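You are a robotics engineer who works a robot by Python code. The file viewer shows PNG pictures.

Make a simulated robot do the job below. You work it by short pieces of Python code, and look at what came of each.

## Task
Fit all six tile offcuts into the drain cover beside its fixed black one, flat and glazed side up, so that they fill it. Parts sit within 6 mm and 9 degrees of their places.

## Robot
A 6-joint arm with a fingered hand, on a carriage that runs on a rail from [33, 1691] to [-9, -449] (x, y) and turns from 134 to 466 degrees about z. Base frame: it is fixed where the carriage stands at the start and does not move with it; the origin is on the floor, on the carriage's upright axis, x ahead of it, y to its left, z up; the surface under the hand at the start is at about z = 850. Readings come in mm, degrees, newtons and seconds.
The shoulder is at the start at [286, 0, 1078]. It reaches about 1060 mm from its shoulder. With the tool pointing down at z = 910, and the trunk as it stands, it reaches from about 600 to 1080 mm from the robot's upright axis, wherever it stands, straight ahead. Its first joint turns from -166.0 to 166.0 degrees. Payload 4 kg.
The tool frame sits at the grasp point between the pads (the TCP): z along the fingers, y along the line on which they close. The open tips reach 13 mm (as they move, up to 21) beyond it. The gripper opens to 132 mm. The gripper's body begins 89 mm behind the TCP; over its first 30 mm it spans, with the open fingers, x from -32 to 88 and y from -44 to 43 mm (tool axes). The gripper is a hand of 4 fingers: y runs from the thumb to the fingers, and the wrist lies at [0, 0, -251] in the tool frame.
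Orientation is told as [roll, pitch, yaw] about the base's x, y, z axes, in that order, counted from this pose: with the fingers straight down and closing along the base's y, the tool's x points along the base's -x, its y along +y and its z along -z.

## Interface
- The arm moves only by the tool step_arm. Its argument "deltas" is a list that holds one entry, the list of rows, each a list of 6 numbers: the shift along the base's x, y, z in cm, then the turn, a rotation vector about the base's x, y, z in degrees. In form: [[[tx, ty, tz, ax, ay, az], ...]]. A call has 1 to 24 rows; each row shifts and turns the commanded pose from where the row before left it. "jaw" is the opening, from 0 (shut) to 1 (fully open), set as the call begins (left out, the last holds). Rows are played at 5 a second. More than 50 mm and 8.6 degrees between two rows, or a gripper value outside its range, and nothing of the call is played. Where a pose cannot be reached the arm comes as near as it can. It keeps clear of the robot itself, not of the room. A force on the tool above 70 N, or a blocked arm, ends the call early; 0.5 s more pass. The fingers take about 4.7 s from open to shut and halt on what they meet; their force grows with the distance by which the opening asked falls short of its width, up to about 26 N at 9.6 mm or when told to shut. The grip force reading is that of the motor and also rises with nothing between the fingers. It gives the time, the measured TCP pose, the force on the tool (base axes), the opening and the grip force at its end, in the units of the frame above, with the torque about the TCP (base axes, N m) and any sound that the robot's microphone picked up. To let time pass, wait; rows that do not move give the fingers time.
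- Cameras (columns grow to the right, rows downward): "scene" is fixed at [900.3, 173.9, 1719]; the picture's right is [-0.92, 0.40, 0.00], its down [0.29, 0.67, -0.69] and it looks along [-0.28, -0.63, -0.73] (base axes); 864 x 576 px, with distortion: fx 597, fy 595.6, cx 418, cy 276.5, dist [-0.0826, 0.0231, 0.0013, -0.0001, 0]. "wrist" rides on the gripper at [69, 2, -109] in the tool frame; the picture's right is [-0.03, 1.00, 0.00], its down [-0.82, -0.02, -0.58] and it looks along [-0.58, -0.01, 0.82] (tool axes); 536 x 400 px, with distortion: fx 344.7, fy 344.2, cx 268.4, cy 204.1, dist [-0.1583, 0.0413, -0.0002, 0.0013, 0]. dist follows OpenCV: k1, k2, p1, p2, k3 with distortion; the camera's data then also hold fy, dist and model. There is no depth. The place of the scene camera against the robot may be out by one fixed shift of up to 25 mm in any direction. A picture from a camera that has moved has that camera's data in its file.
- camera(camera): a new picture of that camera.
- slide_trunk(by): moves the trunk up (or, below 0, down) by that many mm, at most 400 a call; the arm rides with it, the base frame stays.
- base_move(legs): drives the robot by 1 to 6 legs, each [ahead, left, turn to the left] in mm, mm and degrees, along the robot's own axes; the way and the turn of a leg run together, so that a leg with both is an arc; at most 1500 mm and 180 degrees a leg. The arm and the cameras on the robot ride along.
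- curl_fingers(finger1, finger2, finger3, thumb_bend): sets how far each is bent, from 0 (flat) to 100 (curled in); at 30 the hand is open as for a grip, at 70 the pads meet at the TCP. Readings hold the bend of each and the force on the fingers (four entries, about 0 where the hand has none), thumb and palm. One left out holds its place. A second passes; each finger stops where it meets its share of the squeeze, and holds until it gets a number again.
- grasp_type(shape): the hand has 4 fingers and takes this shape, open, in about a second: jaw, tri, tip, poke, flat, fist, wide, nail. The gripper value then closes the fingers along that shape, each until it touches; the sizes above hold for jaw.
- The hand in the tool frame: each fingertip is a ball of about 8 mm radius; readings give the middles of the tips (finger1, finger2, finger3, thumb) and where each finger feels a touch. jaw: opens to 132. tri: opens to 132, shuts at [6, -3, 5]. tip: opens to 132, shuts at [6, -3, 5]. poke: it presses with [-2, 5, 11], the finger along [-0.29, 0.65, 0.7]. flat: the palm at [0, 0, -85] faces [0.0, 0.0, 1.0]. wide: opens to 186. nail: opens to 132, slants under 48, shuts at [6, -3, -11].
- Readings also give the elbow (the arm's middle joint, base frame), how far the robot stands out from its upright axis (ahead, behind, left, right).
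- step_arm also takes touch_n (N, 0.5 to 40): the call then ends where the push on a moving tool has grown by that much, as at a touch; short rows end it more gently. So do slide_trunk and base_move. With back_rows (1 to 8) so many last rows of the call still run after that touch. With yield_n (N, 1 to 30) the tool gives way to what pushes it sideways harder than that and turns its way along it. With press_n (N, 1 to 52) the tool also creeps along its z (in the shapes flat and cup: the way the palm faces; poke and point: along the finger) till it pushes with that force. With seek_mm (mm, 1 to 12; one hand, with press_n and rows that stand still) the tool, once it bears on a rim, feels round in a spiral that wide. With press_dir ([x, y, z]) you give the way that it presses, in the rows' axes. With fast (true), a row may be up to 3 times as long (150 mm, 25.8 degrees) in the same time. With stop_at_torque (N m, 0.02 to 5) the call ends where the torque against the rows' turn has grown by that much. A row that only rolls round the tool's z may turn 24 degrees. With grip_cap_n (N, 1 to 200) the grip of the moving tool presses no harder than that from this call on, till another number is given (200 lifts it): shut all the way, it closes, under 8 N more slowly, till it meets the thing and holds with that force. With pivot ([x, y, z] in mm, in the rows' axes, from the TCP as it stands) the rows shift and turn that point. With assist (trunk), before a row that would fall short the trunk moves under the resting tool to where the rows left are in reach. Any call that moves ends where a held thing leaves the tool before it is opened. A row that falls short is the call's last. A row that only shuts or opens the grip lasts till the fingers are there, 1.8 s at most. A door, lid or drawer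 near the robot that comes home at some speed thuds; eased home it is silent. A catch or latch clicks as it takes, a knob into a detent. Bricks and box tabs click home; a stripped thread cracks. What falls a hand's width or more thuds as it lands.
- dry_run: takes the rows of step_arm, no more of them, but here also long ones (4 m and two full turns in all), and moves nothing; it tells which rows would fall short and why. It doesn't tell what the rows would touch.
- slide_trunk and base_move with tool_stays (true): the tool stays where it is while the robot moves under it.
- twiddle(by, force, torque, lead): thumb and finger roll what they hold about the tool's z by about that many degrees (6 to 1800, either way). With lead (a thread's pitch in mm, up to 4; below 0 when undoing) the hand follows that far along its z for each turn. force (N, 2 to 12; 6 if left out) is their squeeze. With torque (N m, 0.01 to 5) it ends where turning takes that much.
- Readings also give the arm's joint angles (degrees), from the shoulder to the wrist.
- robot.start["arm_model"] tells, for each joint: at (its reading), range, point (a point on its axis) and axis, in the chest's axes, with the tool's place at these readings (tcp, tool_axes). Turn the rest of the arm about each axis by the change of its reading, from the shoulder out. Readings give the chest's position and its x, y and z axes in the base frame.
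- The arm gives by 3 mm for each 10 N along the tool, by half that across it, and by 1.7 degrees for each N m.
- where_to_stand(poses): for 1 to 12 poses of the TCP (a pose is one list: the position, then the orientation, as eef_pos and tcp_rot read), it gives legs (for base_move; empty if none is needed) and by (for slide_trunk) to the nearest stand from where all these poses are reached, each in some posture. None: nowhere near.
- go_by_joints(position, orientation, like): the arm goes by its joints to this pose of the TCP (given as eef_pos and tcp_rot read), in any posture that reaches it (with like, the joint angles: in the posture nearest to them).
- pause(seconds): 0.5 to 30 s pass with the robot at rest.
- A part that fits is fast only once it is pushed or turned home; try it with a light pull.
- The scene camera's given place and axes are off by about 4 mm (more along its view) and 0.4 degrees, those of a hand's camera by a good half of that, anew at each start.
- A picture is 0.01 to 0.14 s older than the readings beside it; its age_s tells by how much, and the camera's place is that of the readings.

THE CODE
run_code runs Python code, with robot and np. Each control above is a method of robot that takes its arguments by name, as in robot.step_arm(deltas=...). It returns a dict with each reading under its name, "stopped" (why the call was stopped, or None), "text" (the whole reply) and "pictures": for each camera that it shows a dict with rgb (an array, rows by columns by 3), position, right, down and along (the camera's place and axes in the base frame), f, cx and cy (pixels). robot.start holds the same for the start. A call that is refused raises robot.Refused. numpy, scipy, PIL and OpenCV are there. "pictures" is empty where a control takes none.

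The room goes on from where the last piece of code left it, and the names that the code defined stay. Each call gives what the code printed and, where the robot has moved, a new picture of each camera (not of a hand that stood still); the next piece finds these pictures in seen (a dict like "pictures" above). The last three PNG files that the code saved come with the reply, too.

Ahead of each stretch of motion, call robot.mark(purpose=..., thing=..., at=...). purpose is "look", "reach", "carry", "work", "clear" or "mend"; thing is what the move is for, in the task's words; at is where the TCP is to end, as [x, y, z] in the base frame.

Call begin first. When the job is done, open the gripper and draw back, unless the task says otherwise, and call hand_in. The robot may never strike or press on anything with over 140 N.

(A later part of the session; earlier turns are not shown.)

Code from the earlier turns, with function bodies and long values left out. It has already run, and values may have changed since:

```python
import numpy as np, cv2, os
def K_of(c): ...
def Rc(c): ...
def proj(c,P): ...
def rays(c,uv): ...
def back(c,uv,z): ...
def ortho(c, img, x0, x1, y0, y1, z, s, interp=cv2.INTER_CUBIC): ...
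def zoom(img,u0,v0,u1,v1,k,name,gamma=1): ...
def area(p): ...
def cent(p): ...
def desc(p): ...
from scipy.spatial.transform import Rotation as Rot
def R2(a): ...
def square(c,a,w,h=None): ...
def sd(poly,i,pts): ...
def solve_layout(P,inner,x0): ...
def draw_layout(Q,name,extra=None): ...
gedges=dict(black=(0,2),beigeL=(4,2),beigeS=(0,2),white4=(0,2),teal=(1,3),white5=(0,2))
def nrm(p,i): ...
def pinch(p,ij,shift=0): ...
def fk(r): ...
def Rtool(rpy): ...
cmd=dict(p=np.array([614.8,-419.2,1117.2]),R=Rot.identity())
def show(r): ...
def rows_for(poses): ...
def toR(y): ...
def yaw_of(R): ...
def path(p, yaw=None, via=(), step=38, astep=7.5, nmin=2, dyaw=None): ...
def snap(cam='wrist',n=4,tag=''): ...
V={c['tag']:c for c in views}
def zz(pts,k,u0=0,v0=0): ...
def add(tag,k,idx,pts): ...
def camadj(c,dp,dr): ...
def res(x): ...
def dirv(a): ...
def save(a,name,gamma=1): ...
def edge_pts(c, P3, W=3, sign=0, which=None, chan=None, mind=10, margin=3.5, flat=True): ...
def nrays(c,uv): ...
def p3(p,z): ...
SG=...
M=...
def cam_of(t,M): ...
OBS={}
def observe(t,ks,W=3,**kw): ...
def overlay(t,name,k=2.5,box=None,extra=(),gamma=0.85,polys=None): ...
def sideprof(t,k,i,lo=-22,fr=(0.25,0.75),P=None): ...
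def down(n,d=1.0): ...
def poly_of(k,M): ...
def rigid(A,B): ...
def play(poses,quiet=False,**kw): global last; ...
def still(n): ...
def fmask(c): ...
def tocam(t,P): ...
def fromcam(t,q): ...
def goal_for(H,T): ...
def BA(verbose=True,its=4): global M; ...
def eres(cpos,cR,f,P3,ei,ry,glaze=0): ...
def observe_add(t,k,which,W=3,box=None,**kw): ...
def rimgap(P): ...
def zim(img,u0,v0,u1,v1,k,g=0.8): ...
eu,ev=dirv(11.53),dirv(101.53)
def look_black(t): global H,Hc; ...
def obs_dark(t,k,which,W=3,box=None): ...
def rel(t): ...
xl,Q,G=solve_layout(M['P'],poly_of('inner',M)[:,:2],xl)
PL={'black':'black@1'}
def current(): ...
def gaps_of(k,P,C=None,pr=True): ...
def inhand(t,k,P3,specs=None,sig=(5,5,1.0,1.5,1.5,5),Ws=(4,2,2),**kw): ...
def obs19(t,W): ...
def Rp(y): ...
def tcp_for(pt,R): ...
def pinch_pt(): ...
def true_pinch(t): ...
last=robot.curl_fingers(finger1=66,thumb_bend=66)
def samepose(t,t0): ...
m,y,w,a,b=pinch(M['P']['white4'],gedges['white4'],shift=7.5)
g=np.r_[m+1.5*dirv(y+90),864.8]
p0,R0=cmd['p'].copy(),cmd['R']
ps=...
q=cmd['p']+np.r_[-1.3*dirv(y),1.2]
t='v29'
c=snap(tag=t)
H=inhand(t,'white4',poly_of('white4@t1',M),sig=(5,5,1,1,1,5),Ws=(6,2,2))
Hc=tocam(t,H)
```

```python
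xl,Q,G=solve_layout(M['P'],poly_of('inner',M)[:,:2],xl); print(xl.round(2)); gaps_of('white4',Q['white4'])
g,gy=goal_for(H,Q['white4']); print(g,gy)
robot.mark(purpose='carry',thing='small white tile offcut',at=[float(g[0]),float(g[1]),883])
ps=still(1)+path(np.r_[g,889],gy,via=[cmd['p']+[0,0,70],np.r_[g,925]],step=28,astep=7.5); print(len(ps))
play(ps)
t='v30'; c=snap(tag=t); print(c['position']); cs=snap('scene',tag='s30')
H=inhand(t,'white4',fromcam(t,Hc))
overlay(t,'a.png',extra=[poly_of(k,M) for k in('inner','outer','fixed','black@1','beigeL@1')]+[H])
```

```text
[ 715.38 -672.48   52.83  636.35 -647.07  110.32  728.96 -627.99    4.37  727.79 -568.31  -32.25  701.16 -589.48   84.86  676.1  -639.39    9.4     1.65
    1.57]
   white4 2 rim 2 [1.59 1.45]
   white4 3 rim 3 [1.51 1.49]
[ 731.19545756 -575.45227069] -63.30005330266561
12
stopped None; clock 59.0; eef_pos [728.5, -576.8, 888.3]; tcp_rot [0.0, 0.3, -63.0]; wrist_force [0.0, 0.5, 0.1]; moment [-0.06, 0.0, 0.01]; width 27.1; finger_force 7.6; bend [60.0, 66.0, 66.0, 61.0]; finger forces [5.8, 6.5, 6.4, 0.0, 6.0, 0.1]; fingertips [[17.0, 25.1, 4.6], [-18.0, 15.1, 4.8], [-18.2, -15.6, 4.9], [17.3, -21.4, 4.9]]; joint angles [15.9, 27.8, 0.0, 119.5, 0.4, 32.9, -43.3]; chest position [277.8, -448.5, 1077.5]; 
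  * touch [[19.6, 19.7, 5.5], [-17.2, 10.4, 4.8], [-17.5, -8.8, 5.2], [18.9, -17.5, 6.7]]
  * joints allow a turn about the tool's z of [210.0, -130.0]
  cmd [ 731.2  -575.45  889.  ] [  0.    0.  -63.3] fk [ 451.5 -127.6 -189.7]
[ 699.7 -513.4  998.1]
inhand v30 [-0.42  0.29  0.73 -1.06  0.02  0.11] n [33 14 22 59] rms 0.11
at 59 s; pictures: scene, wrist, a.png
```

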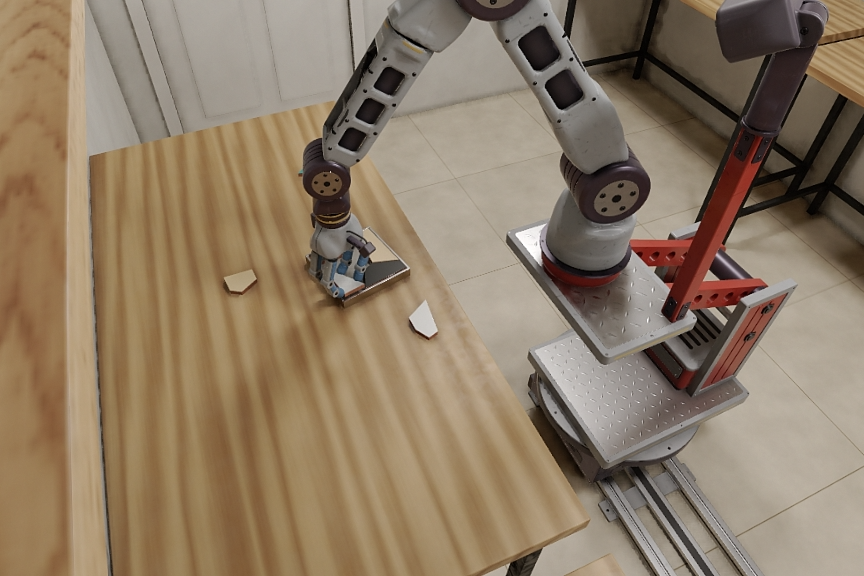

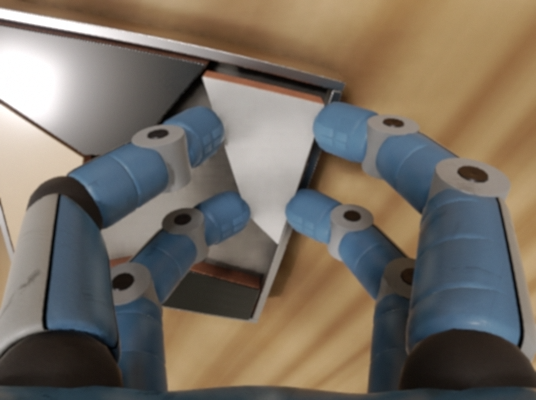

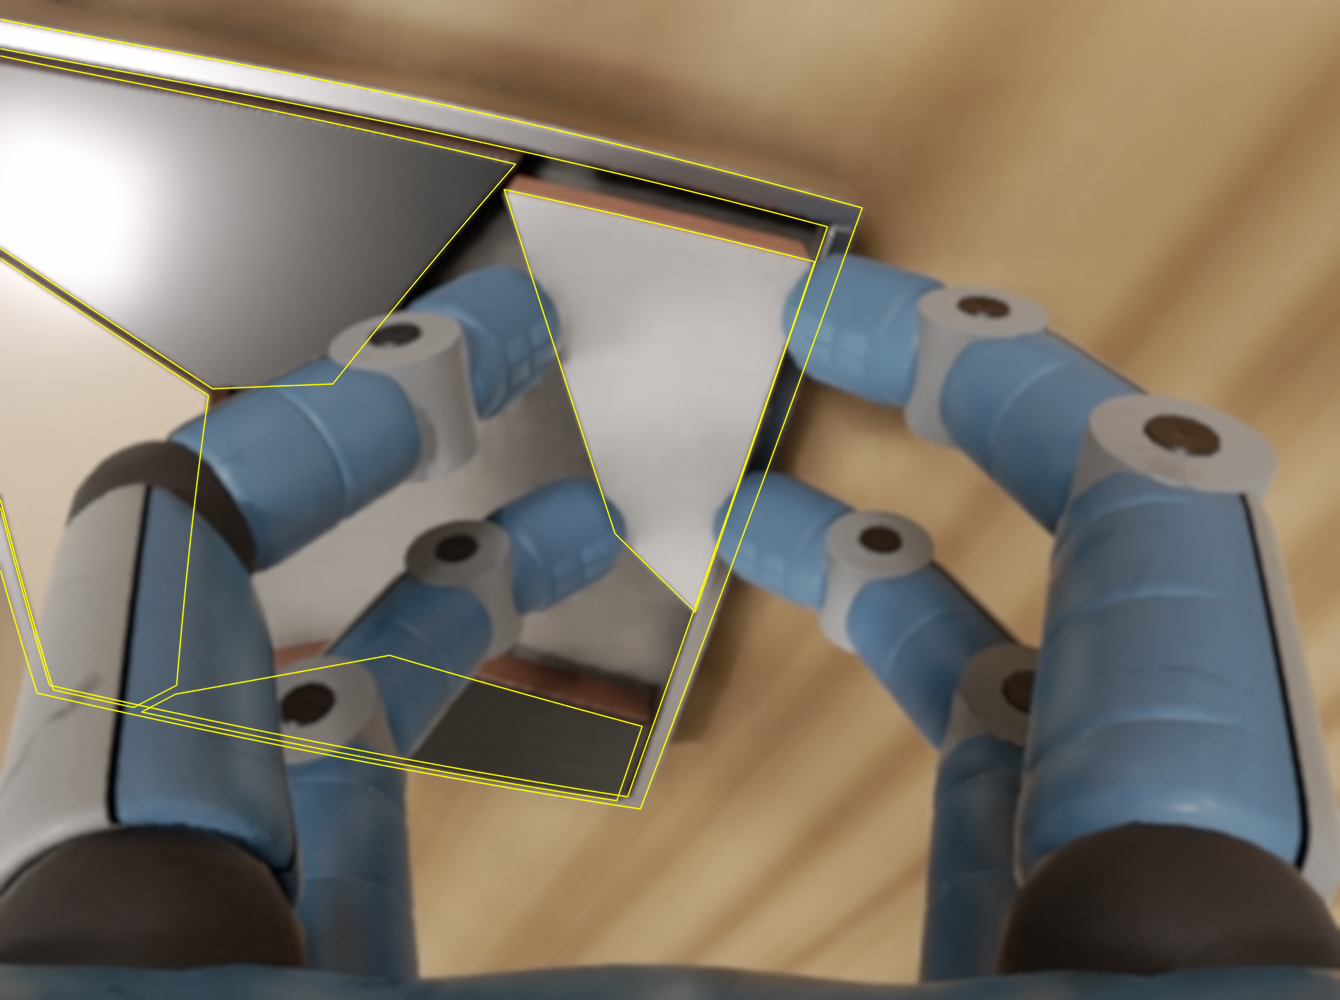

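```python
def obs30(t,W):
    observe_add(t,'outer',[3],W=W,box=(0,0,345,95)); observe_add(t,'inner',[3],W=W,box=(0,0,325,95),mind=20)
    observe_add(t,'inner',[2],W=W,box=(245,250,285,322)); observe_add(t,'outer',[2],W=W,box=(245,240,295,325),mind=6)
    observe_add(t,'black@1',[2],W=W,box=(200,262,258,300),chan=(2,-1,-1),mind=6); observe_add(t,'black@1',[0],W=W,box=(172,295,250,330))
    observe_add(t,'beigeL@1',[3],W=2,box=(0,90,78,160))
t='v30'; obs30(t,3); BA(False); obs30(t,2); BA()
H=inhand(t,'white4',fromcam(t,Hc),sig=(5,5,.5,1,1,5)); Hc=tocam(t,H)
print(H.round(1)); gaps_of('white4',H); print(rel(t)); print('fixed tip',sd(M['P']['fixed'],3,H[0,:2]))
overlay(t,'a.png',extra=[H])
```

```text
z [858.85 869.02 870.91] +- [0.74 0.74 0.75]
cov [ 683.61 -623.09   11.54  142.72  150.9 ] +- [0.22 0.23 0.08 0.18 0.19]
sc [  4.42   6.6  -17.66   0.01  -0.11  -0.07] +- [1.85 1.12 2.16 0.08 0.09 0.07]
mount [ 1.26  1.79  0.92 -0.11 -0.12  0.04] +- [0.28 0.49 0.66 0.05 0.07 0.07]
{('v22', 'inner'): 0.74, ('v30', 'outer'): 0.51}
v30 [-0.31 -0.54 -0.4  -0.01 -0.07 -0.11]
inhand v30 [-0.42  0.28  0.69 -1.04 -0.07  0.12] n [33 14 22 60] rms 0.12
[[ 693.5 -551.4  881. ]
 [ 729.9 -597.6  881.3]
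 [ 749.9 -607.6  881.4]
 [ 736.4 -542.5  880.7]]
   white4 2 rim 2 [3.34 3.47]
   white4 3 rim 3 [2.97 3.13]
[-67.2   0.4 109. ]
fixed tip [0.71987466]
at 59 s; pictures: a.png
```

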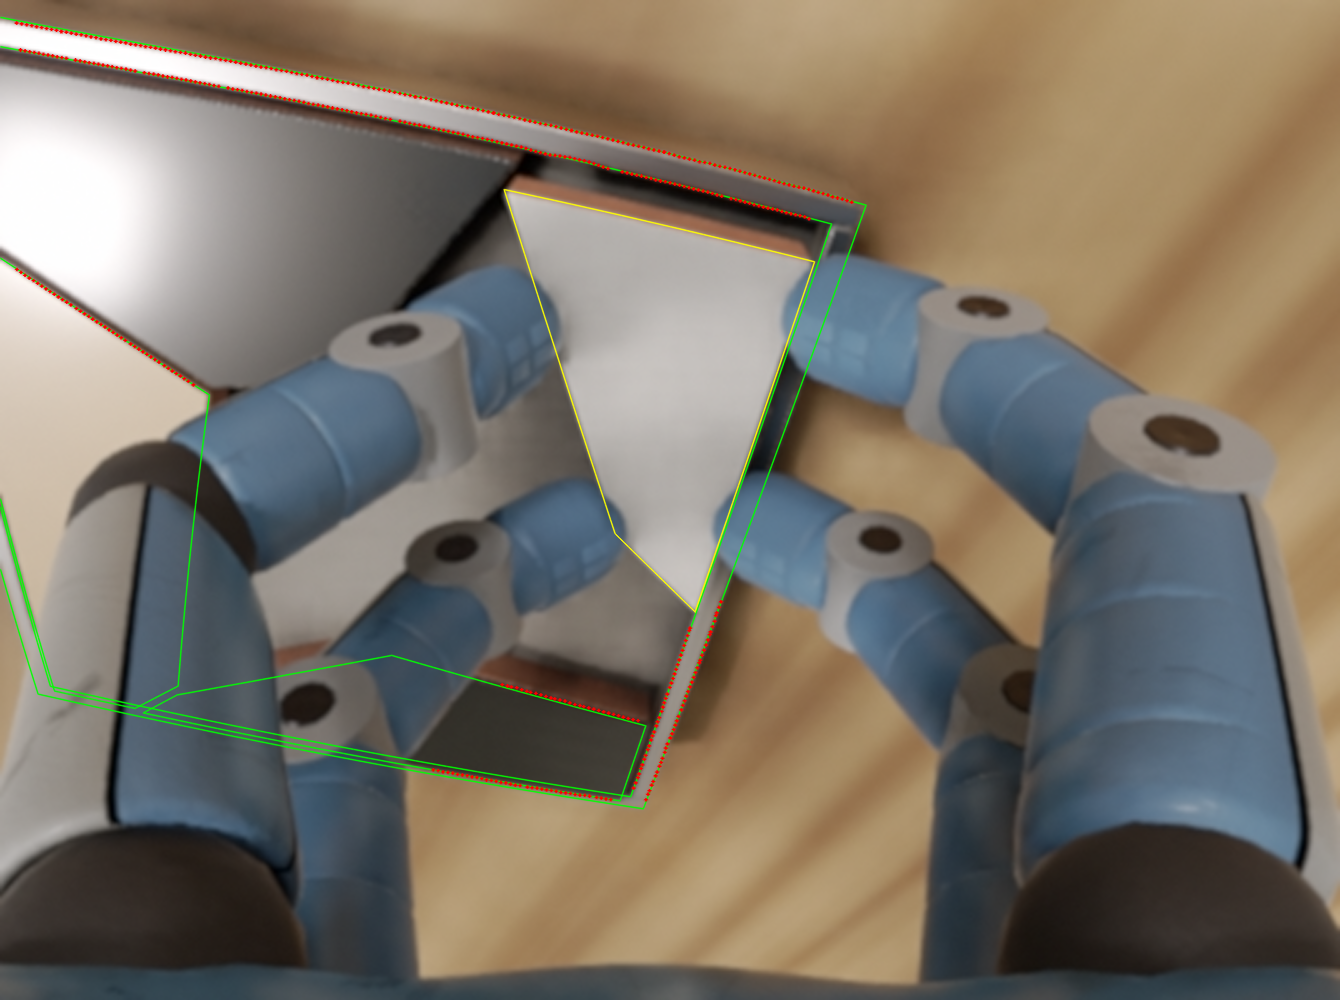

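```python
q=cmd['p']+np.r_[1.9*eu+1.7*ev,0]
play([(q-[0,0,d],cmd['R']) for d in(0.5,1.5,2.6,3.5)],touch_n=3.5)
def look30(t):
    global H
    c=snap(tag=t); obs30(t,4); BA(False); obs30(t,2); BA(False)
    H=inhand(t,'white4',fromcam(t,Hc),sig=(5,5,.5,1,1,5))
    print(H.round(1)); gaps_of('white4',H); print(rel(t),cam_of(t,M)['position']); print('fixed tip',sd(M['P']['fixed'],3,H[0,:2]))
    overlay(t,'a.png',extra=[H])
look30('v31')
```

```text
stopped None; clock 60.0; eef_pos [732.8, -572.6, 886.2]; tcp_rot [0.0, 0.2, -63.4]; wrist_force [-0.4, -0.3, -0.8]; moment [0.0, 0.0, -0.04]; width 27.0; finger_force 7.6; bend [60.0, 66.0, 66.0, 61.0]; finger forces [6.3, 6.3, 6.1, 0.0, 6.2, 0.0]; fingertips [[17.0, 25.1, 4.6], [-18.0, 15.1, 4.8], [-18.2, -15.6, 4.9], [17.3, -21.4, 4.9]]; joint angles [15.4, 28.2, 0.0, 119.3, 0.3, 32.6, -42.2]; chest position [277.8, -448.6, 1077.5]; 
  * touch [[20.0, 18.5, 5.9], [-17.0, 10.4, 4.7], [-17.6, -9.0, 5.1], [19.1, -17.3, 6.1]]
  * joints allow a turn about the tool's z of [210.0, -130.0]
  cmd [ 732.72 -573.41  885.5 ] [  0.    0.  -63.3] fk [ 454.3 -124.4 -192.2]
inhand v31 [-0.1  -0.08 -0.01 -0.05 -0.64  0.18] n [32 15 27 60] rms 0.1
[[ 696.7 -547.9  878.3]
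 [ 732.7 -594.4  879.1]
 [ 752.7 -604.5  879.4]
 [ 739.6 -539.3  878.4]]
   white4 2 rim 2 [ 0.02 -0.28]
   white4 3 rim 3 [0.49 0.38]
[-67.7   3.1 110.2] [ 705.10540935 -511.55168667  995.70722347]
fixed tip [2.56128777]
at 60 s; pictures: scene, wrist, a.png
```

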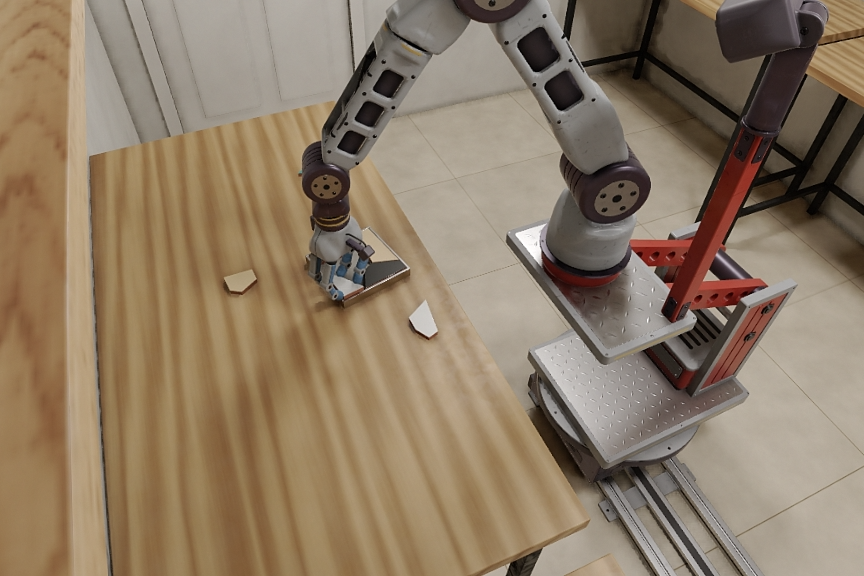

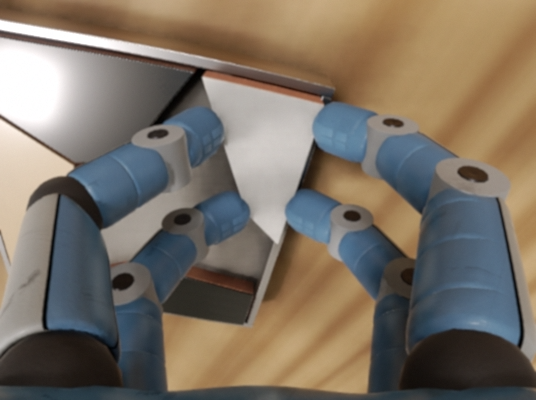

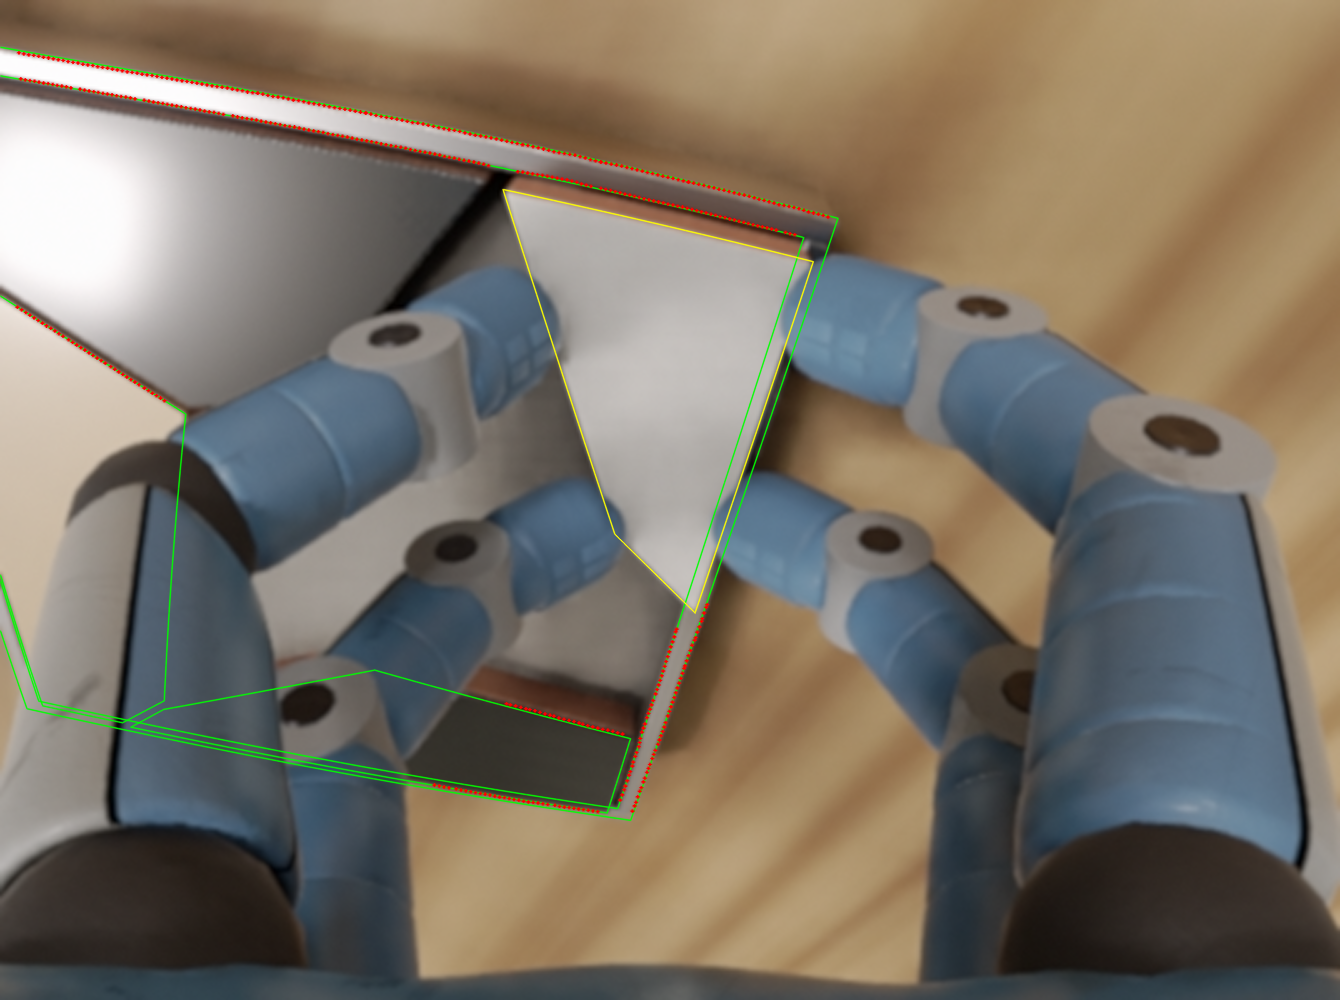

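```python
q=cmd['p']+np.r_[-1.0*eu-0.3*ev,0]
play([(q-[0,0,d],cmd['R']) for d in(0,0.6,1.2)],touch_n=3.5)
look30('v32')
```

```text
stopped None; clock 60.9; eef_pos [732.1, -572.9, 884.2]; tcp_rot [0.0, 0.2, -63.4]; wrist_force [-0.6, 0.4, -0.1]; moment [0.04, 0.0, 0.03]; width 27.0; finger_force 8.1; bend [60.0, 66.0, 66.0, 61.0]; finger forces [6.2, 6.2, 6.1, 0.0, 6.4, 0.0]; fingertips [[17.0, 25.1, 4.6], [-18.0, 15.1, 4.8], [-18.2, -15.6, 4.9], [17.3, -21.4, 4.9]]; joint angles [15.5, 28.3, 0.0, 119.4, 0.3, 32.5, -42.3]; chest position [277.7, -448.5, 1077.5]; 
  * touch [[19.5, 18.9, 5.8], [-16.3, 10.0, 5.2], [-16.4, -8.8, 6.3], [18.8, -16.8, 5.3]]
  * joints allow a turn about the tool's z of [210.0, -130.0]
  cmd [ 731.8 -573.9  884.3] [  0.    0.  -63.3] fk [ 453.3 -125.  -193.4]
inhand v32 [-0.1  -0.06  0.03  0.   -0.52  0.15] n [33 14 27 60] rms 0.1
[[ 695.8 -548.8  876.8]
 [ 731.9 -595.2  877.6]
 [ 751.8 -605.3  877.8]
 [ 738.7 -540.1  876.9]]
   white4 2 rim 2 [1.01 0.78]
   white4 3 rim 3 [1.15 1.07]
[-67.4   2.8 109.8] [ 703.98452384 -512.40015547  994.0920119 ]
fixed tip [2.00862403]
at 61 s; pictures: scene, wrist, a.png
```

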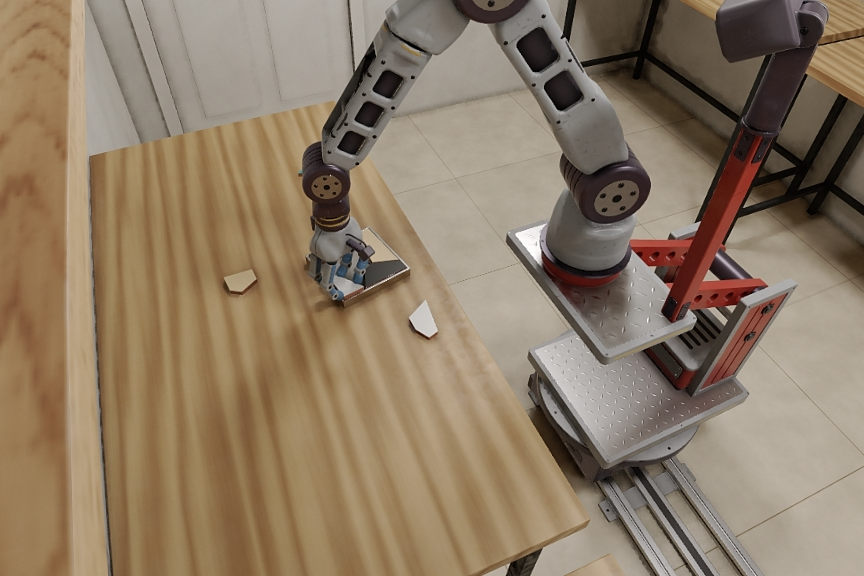

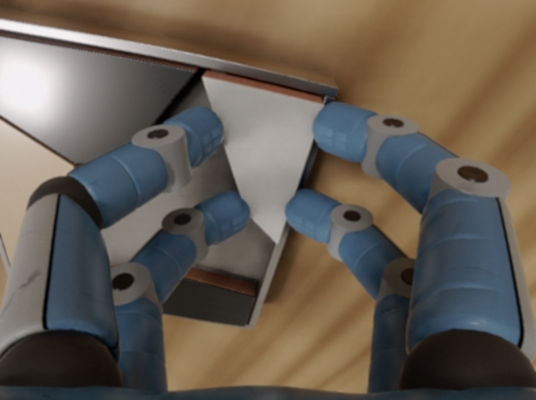

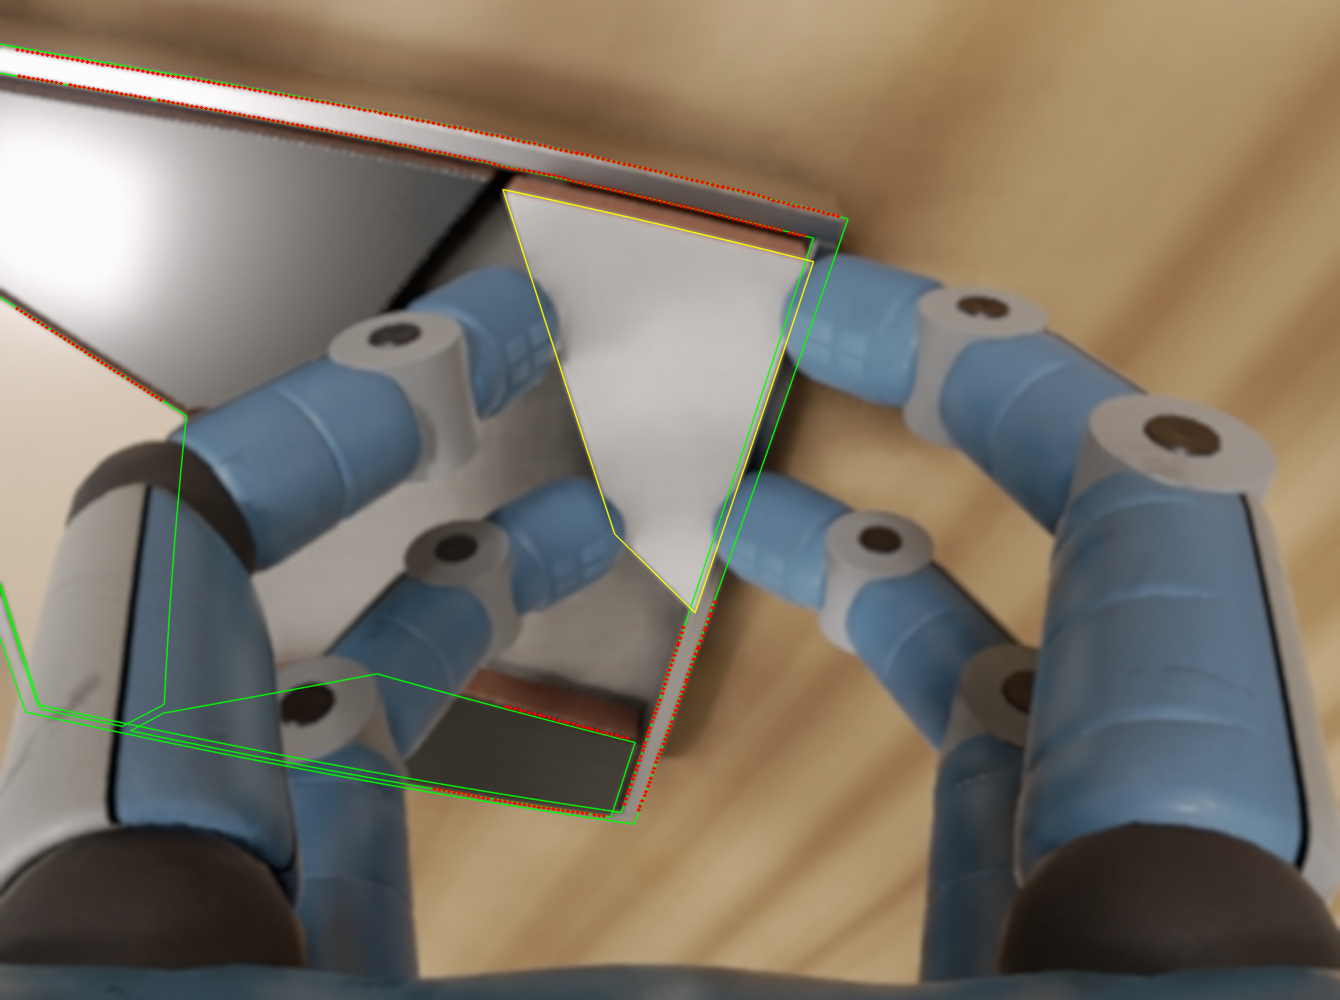

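```python
robot.mark(purpose='clear',thing='small white tile offcut',at=[float(v) for v in cmd['p']])
play(still(1),jaw=43/132)
t='v33'; c=snap(tag=t); obs30(t,3); BA(False)
p=M['P']['white4']; ang,tt=rigid(p-cent(p),H[:,:2]); M['placed']['white4@1']=np.r_[tt,ang]
H2=inhand(t,'white4',poly_of('white4@1',M),sig=(5,5,3,3,3,5),Ws=(7,3,2)); print(H2.round(1)); gaps_of('white4',H2)
overlay(t,'a.png',extra=[H2])
```

```text
stopped None; clock 62.3; eef_pos [732.2, -573.0, 884.4]; tcp_rot [0.0, 0.2, -63.4]; wrist_force [0.2, 0.3, -0.1]; moment [0.01, -0.02, 0.0]; width 43.5; finger_force 0.0; bend [56.0, 57.0, 57.0, 57.0]; finger forces [0.0, 0.0, 0.0, 0.0, 0.1, 0.1]; fingertips [[18.4, 30.8, 4.3], [-17.5, 29.1, 4.6], [-17.4, -28.7, 5.5], [19.1, -29.4, 4.7]]; joint angles [15.5, 28.3, 0.0, 119.4, 0.3, 32.5, -42.3]; chest position [277.8, -448.5, 1077.5]; 
  * mean force [-0.22, -0.05, -0.05]
  * joints allow a turn about the tool's z of [210.0, -130.0]
  cmd [ 731.8 -573.9  884.3] [  0.    0.  -63.3] fk [ 453.3 -125.  -193.4]
inhand v33 [ 0.43 -0.95 -1.56 -0.42 -0.51  0.08] n [66 19 68 57] rms 0.11
[[ 696.2 -549.8  868.9]
 [ 732.4 -596.2  869.6]
 [ 752.3 -606.2  869.8]
 [ 739.1 -541.1  869.2]]
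   white4 2 rim 2 [0.74 0.6 ]
   white4 3 rim 3 [2.16 2.14]
at 62 s; pictures: scene, wrist, a.png
```

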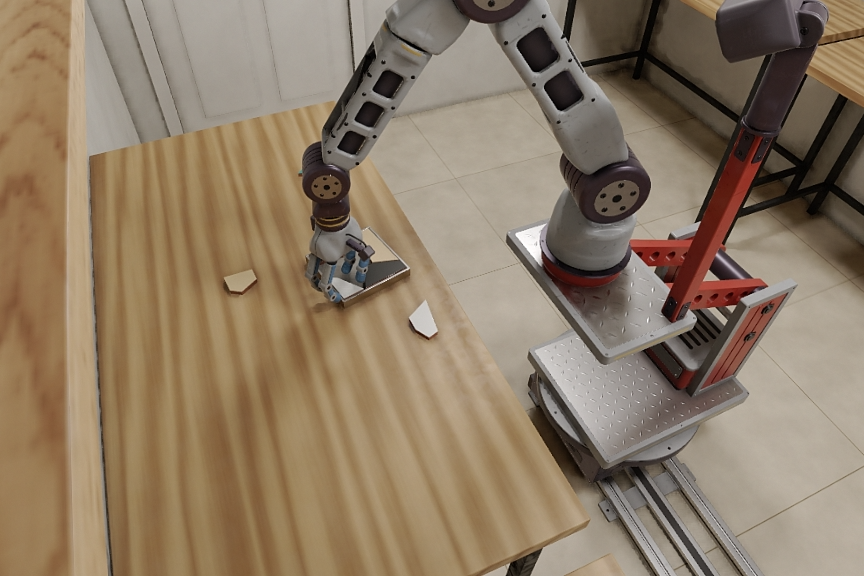

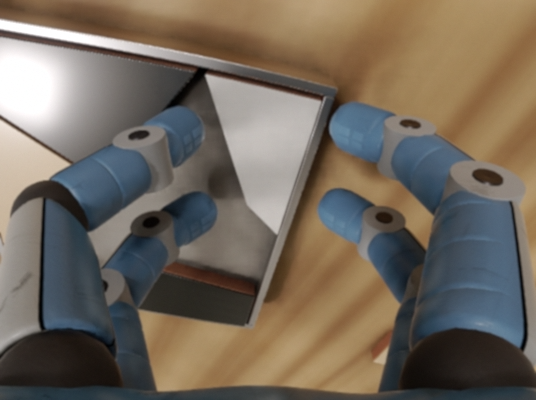

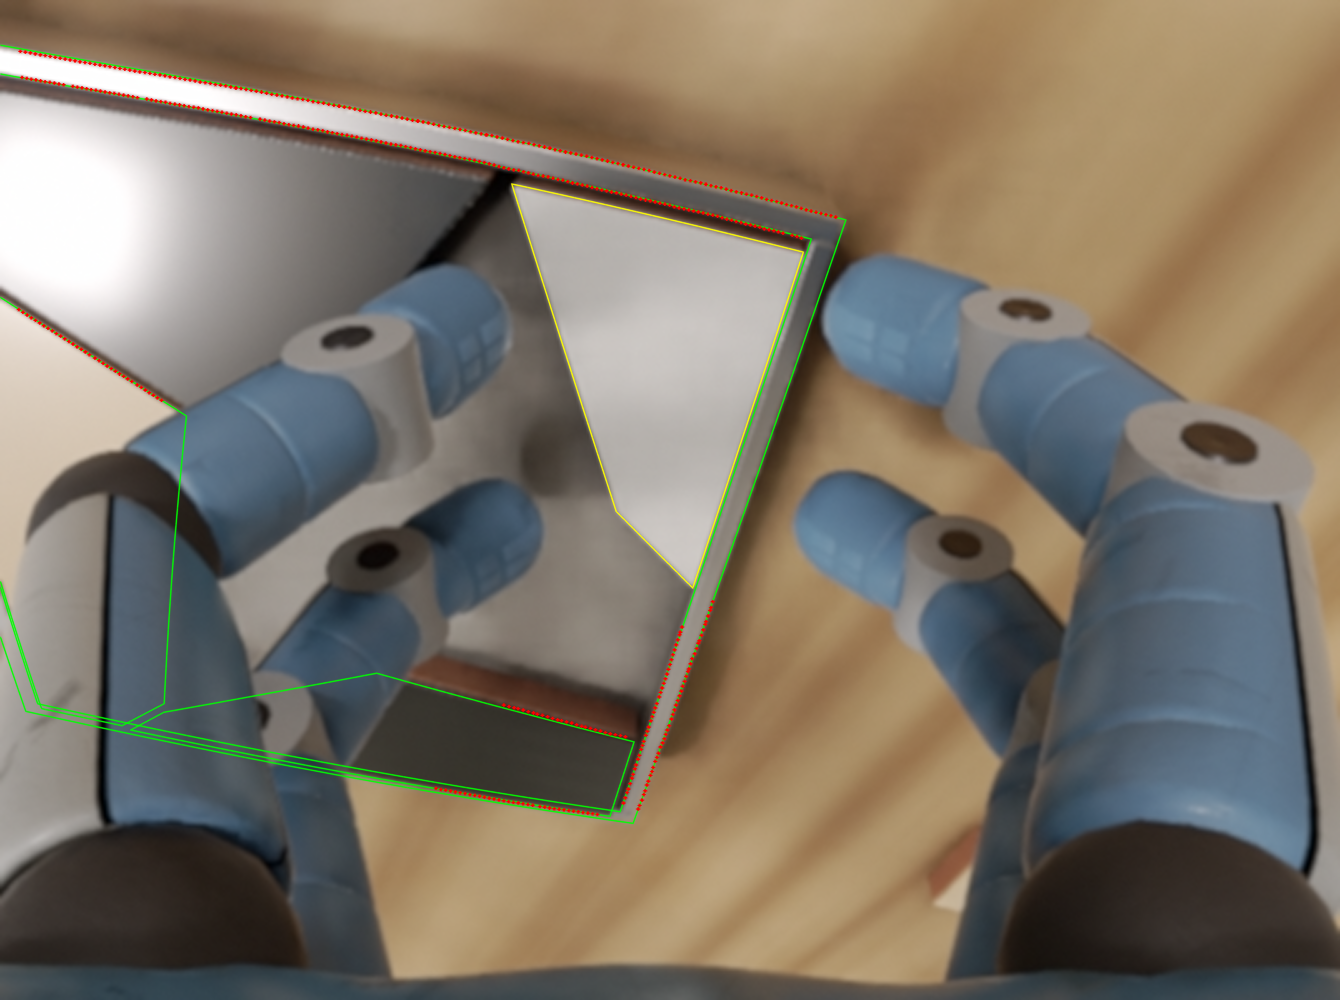

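```python
PL['white4']='white4@1'; ang,tt=rigid(p-cent(p),H2[:,:2]); M['placed']['white4@1']=np.r_[tt,ang]
observe('v33',['white4@1'],W=3,mind=15); OBS.pop(('v22','inner'))
for tt_ in('v10','v11','v31'):
    for k in [k for k in OBS if k[0]==tt_]: OBS.pop(k)
    M['dv'].pop(tt_)
BA(); gaps_of('white4',poly_of('white4@1',M))
gedges['teal']=(3,1)
m,y,w,a,b=pinch(M['P']['teal'],gedges['teal']); print(m,y,w,((M['P']['teal']-m)@dirv(y)).round(1))
pre=np.r_[m+8*dirv(y),898]
robot.mark(purpose='reach',thing='teal tile offcut',at=[float(v) for v in pre])
ps=path(pre,Rp(y),via=[cmd['p']+[0,0,75],np.r_[pre[:2],945]],step=36); print(len(ps),[q[0].round(0) for q in ps[:3]])
play(ps,jaw=54/132)
t='v34'; c=snap(tag=t); cs=snap('scene',tag='s34')
for W in(5,2): observe(t,['teal'],W=W); BA(W==2)
overlay(t,'a.png',extra=[poly_of('teal',M)]); overlay('s34','b.png',9,(295,215,420,315),extra=[poly_of(k,M) for k in PL.values()])
```

```text
z [858.84 869.03 870.88] +- [0.74 0.74 0.75]
cov [ 683.68 -623.05   11.56  142.82  150.95] +- [0.23 0.24 0.08 0.18 0.19]
sc [  4.34   6.99 -18.24  -0.02  -0.09  -0.04] +- [1.85 1.11 2.16 0.08 0.09 0.07]
mount [ 1.17  1.92  0.91 -0.09 -0.08  0.02] +- [0.29 0.5  0.66 0.05 0.07 0.07]
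{('v1', 'inner'): 0.47, ('v30', 'outer'): 0.51, ('v32', 'outer'): 0.55}
v33 [-0.1  -0.26  0.    0.1  -0.08 -0.06]
   white4 2 rim 2 [0.98 0.78]
   white4 3 rim 3 [1.64 1.55]
[ 670.87878685 -972.76635028] -137.35789304618842 40.70721135544737 [ 22.3  22.3 -34.5  -7.2]
15 [array([ 731., -576.,  893.]), array([ 729., -592.,  909.]), array([ 724., -623.,  921.])]
stopped None; clock 65.7; eef_pos [663.9, -977.7, 899.9]; tcp_rot [-0.2, -2.8, -137.5]; wrist_force [-0.5, 0.0, -0.2]; moment [0.0, -0.02, 0.04]; width 54.3; finger_force 0.1; bend [54.0, 54.0, 54.0, 53.0]; finger forces [0.0, 0.0, 0.0, 0.0, 0.1, 0.0]; fingertips [[18.6, 34.9, 5.1], [-17.6, 35.1, 5.2], [-18.0, -34.9, 5.4], [19.0, -35.3, 4.8]]; joint angles [52.8, 45.7, 0.0, 81.4, -3.5, 52.9, -3.3]; chest position [277.7, -448.5, 1077.6]; 
  * joints allow a turn about the tool's z of [170.0, -160.0]
  cmd [ 664.99 -978.19  898.  ] [   0.     -2.5  -137.36] fk [ 386.7 -529.7 -178.4]
z [858.84 869.02 870.88] +- [0.74 0.74 0.75]
cov [ 683.64 -623.03   11.54  142.84  150.98] +- [0.22 0.23 0.07 0.17 0.17]
sc [  4.45   7.06 -18.41  -0.03  -0.09  -0.06] +- [1.8  1.01 2.14 0.08 0.09 0.07]
mount [ 1.3   1.96  0.86 -0.08 -0.13  0.02] +- [0.27 0.49 0.65 0.05 0.06 0.06]
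{('v1', 'inner'): 0.47, ('v30', 'outer'): 0.5, ('v32', 'outer'): 0.55}
v34 [ 0.21  0.12  0.12  0.04 -0.01 -0.04]
at 66 s; pictures: scene, wrist, a.png, b.png
```

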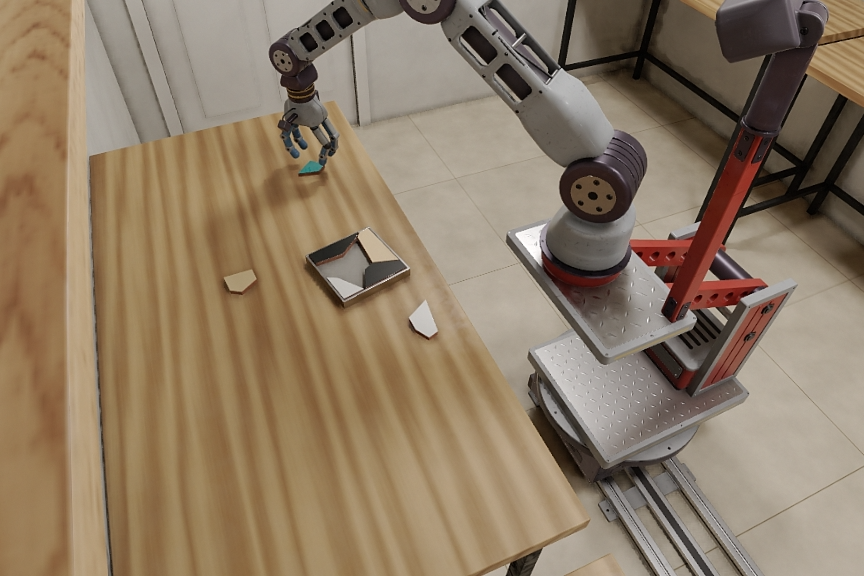

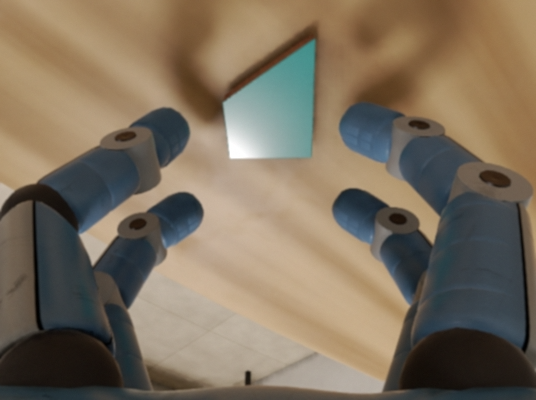

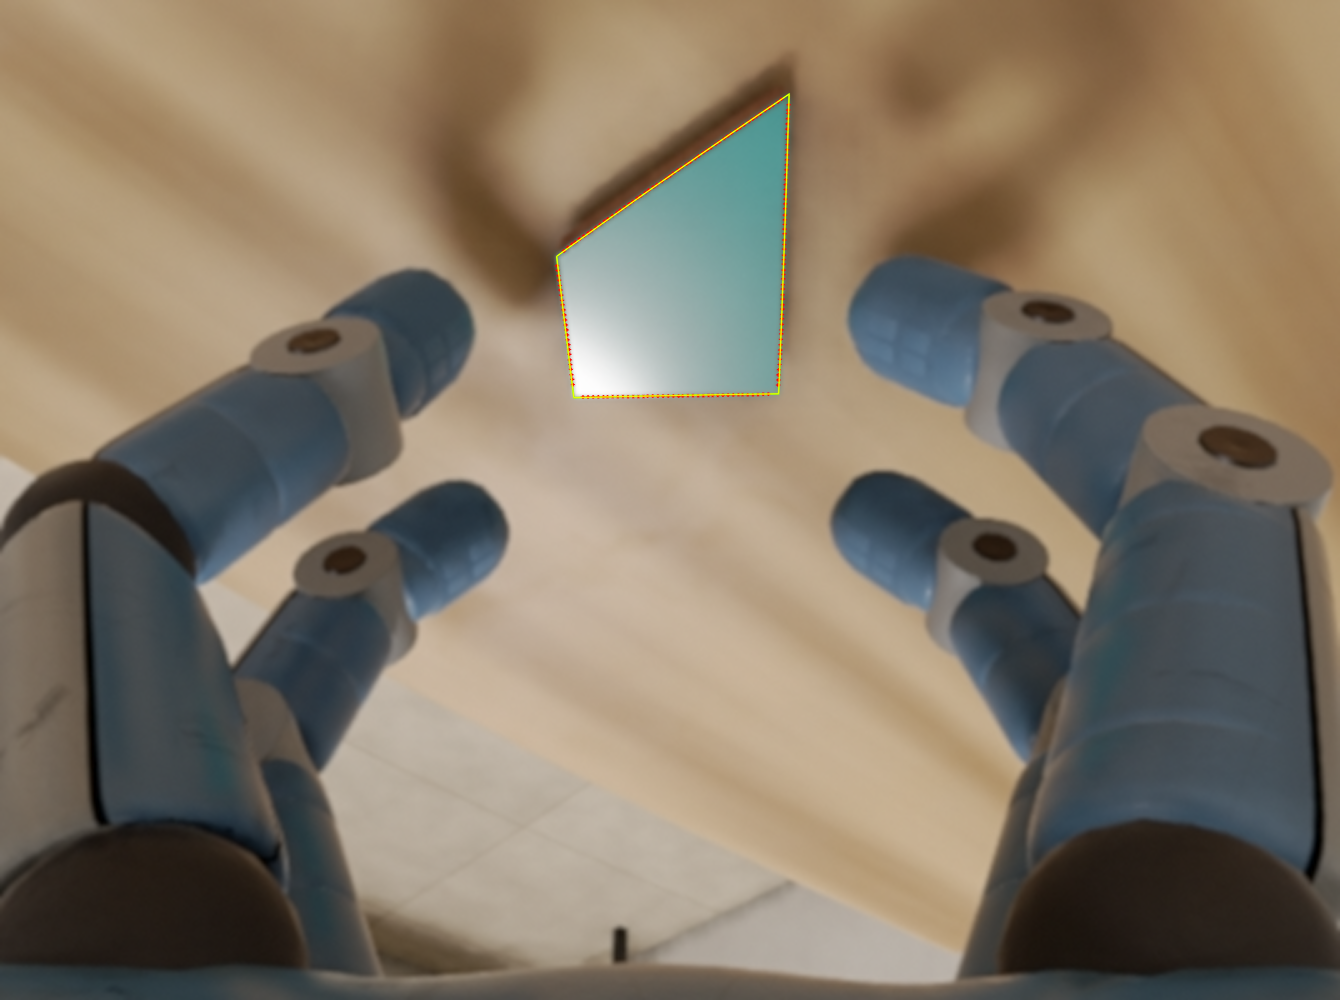

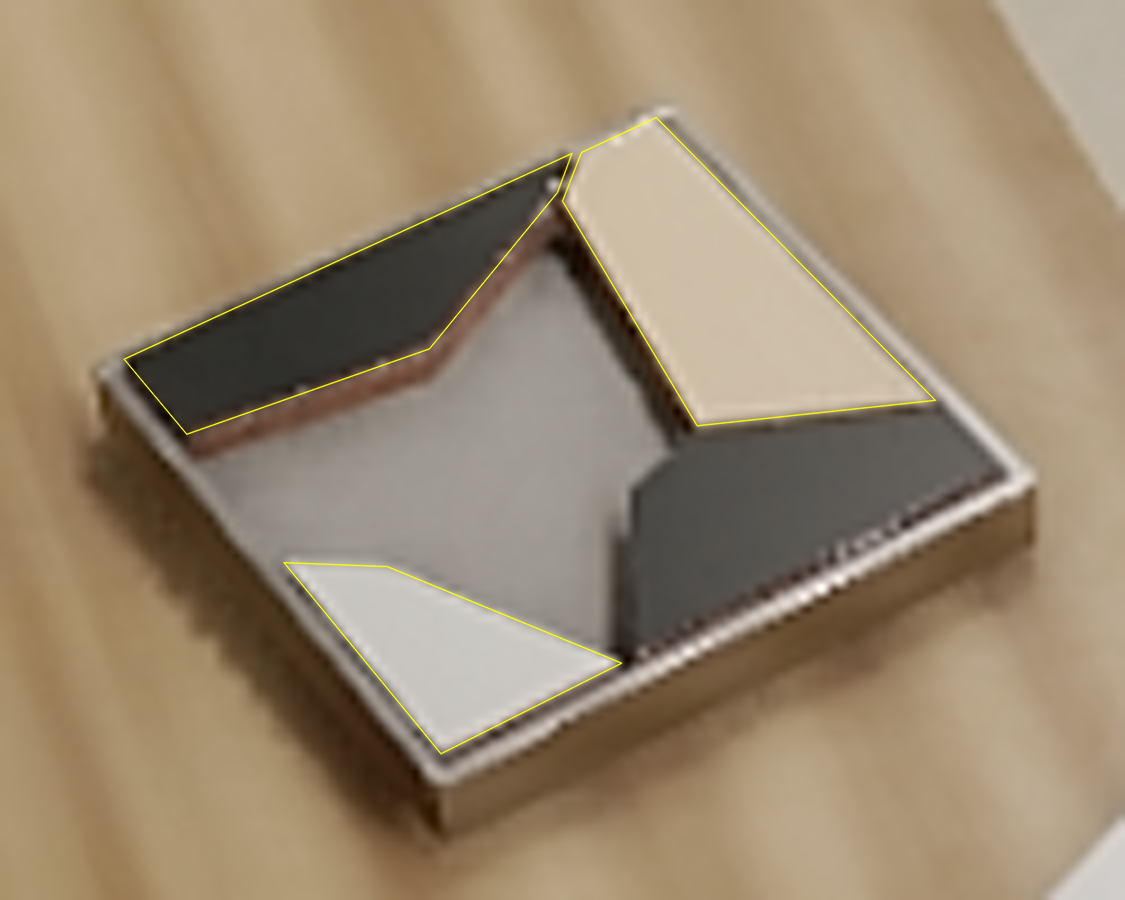

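```python
CAMREL=np.array([-67.5,2.9,110.6])
m,y,w,a,b=pinch(M['P']['teal'],gedges['teal'],shift=0.3); print(m,y,w,true_pinch('v34')-pinch_pt())
g=tcp_for(np.r_[m+0.5*dirv(y+90),860.3],Rp(y)); print(g)
robot.mark(purpose='reach',thing='teal tile offcut',at=[float(v) for v in g])
play(path(g,Rp(y),via=[g+[0,0,20]],step=12,nmin=4),jaw=48/132)
t='v35'; c=snap(tag=t); print(c['position'])
SG['teal']=dict(sign=-1,chan=(-.3,.5,.7))
for W in(5,2): observe(t,['teal'],W=W); BA(W==2)
m,y,w,a,b=pinch(M['P']['teal'],gedges['teal'])
print(rel(t),true_pinch(t),m,R2(-y)@(true_pinch(t)[:2]-m)); overlay(t,'a.png',extra=[p3(np.array([a,b]),859)])
```

```text
[ 670.4470372  -973.06066259] -136.7865437115177 40.6281503468656 [-0.1108309   0.04216528  0.89849745]
[ 657.84229198 -985.58893016  866.08039008]
stopped None; clock 67.0; eef_pos [656.8, -985.4, 866.3]; tcp_rot [-0.3, -2.8, -136.9]; wrist_force [-0.1, 0.5, 0.3]; moment [-0.05, 0.02, 0.01]; width 48.9; finger_force 0.0; bend [56.0, 56.0, 56.0, 55.0]; finger forces [0.0, 0.1, 0.0, 0.1, 0.0, 0.1]; fingertips [[18.0, 32.0, 4.9], [-18.1, 32.2, 5.6], [-17.9, -31.4, 4.7], [18.8, -32.4, 4.0]]; joint angles [53.7, 48.4, 0.0, 81.8, -3.6, 49.7, -4.6]; chest position [277.8, -448.5, 1077.5]; 
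  * joints allow a turn about the tool's z of [170.0, -160.0]
  cmd [ 657.84 -985.59  866.08] [   0.     -2.5  -136.79] fk [ 379.5 -536.9 -211.6]
[ 712.8 -936.5  970.6]
z [858.81 869.02 870.88] +- [0.74 0.74 0.75]
cov [ 683.61 -623.09   11.54  142.91  151.05] +- [0.21 0.22 0.07 0.16 0.17]
sc [  4.55   7.2  -18.44  -0.04  -0.09  -0.06] +- [1.79 0.97 2.13 0.07 0.09 0.06]
mount [ 1.3   2.16  0.78 -0.04 -0.15  0.01] +- [0.26 0.49 0.64 0.05 0.06 0.06]
{('v1', 'inner'): 0.5, ('v30', 'outer'): 0.5, ('v32', 'outer'): 0.54}
v35 [-0.07  0.58  1.8   0.03  0.03 -0.04]
[-67.1   2.6 110.1] [ 670.26843261 -973.54277369  859.78580727] [ 670.63037158 -973.00173525] [0.63354506 0.14947598]
at 67 s; pictures: scene, wrist, a.png
```

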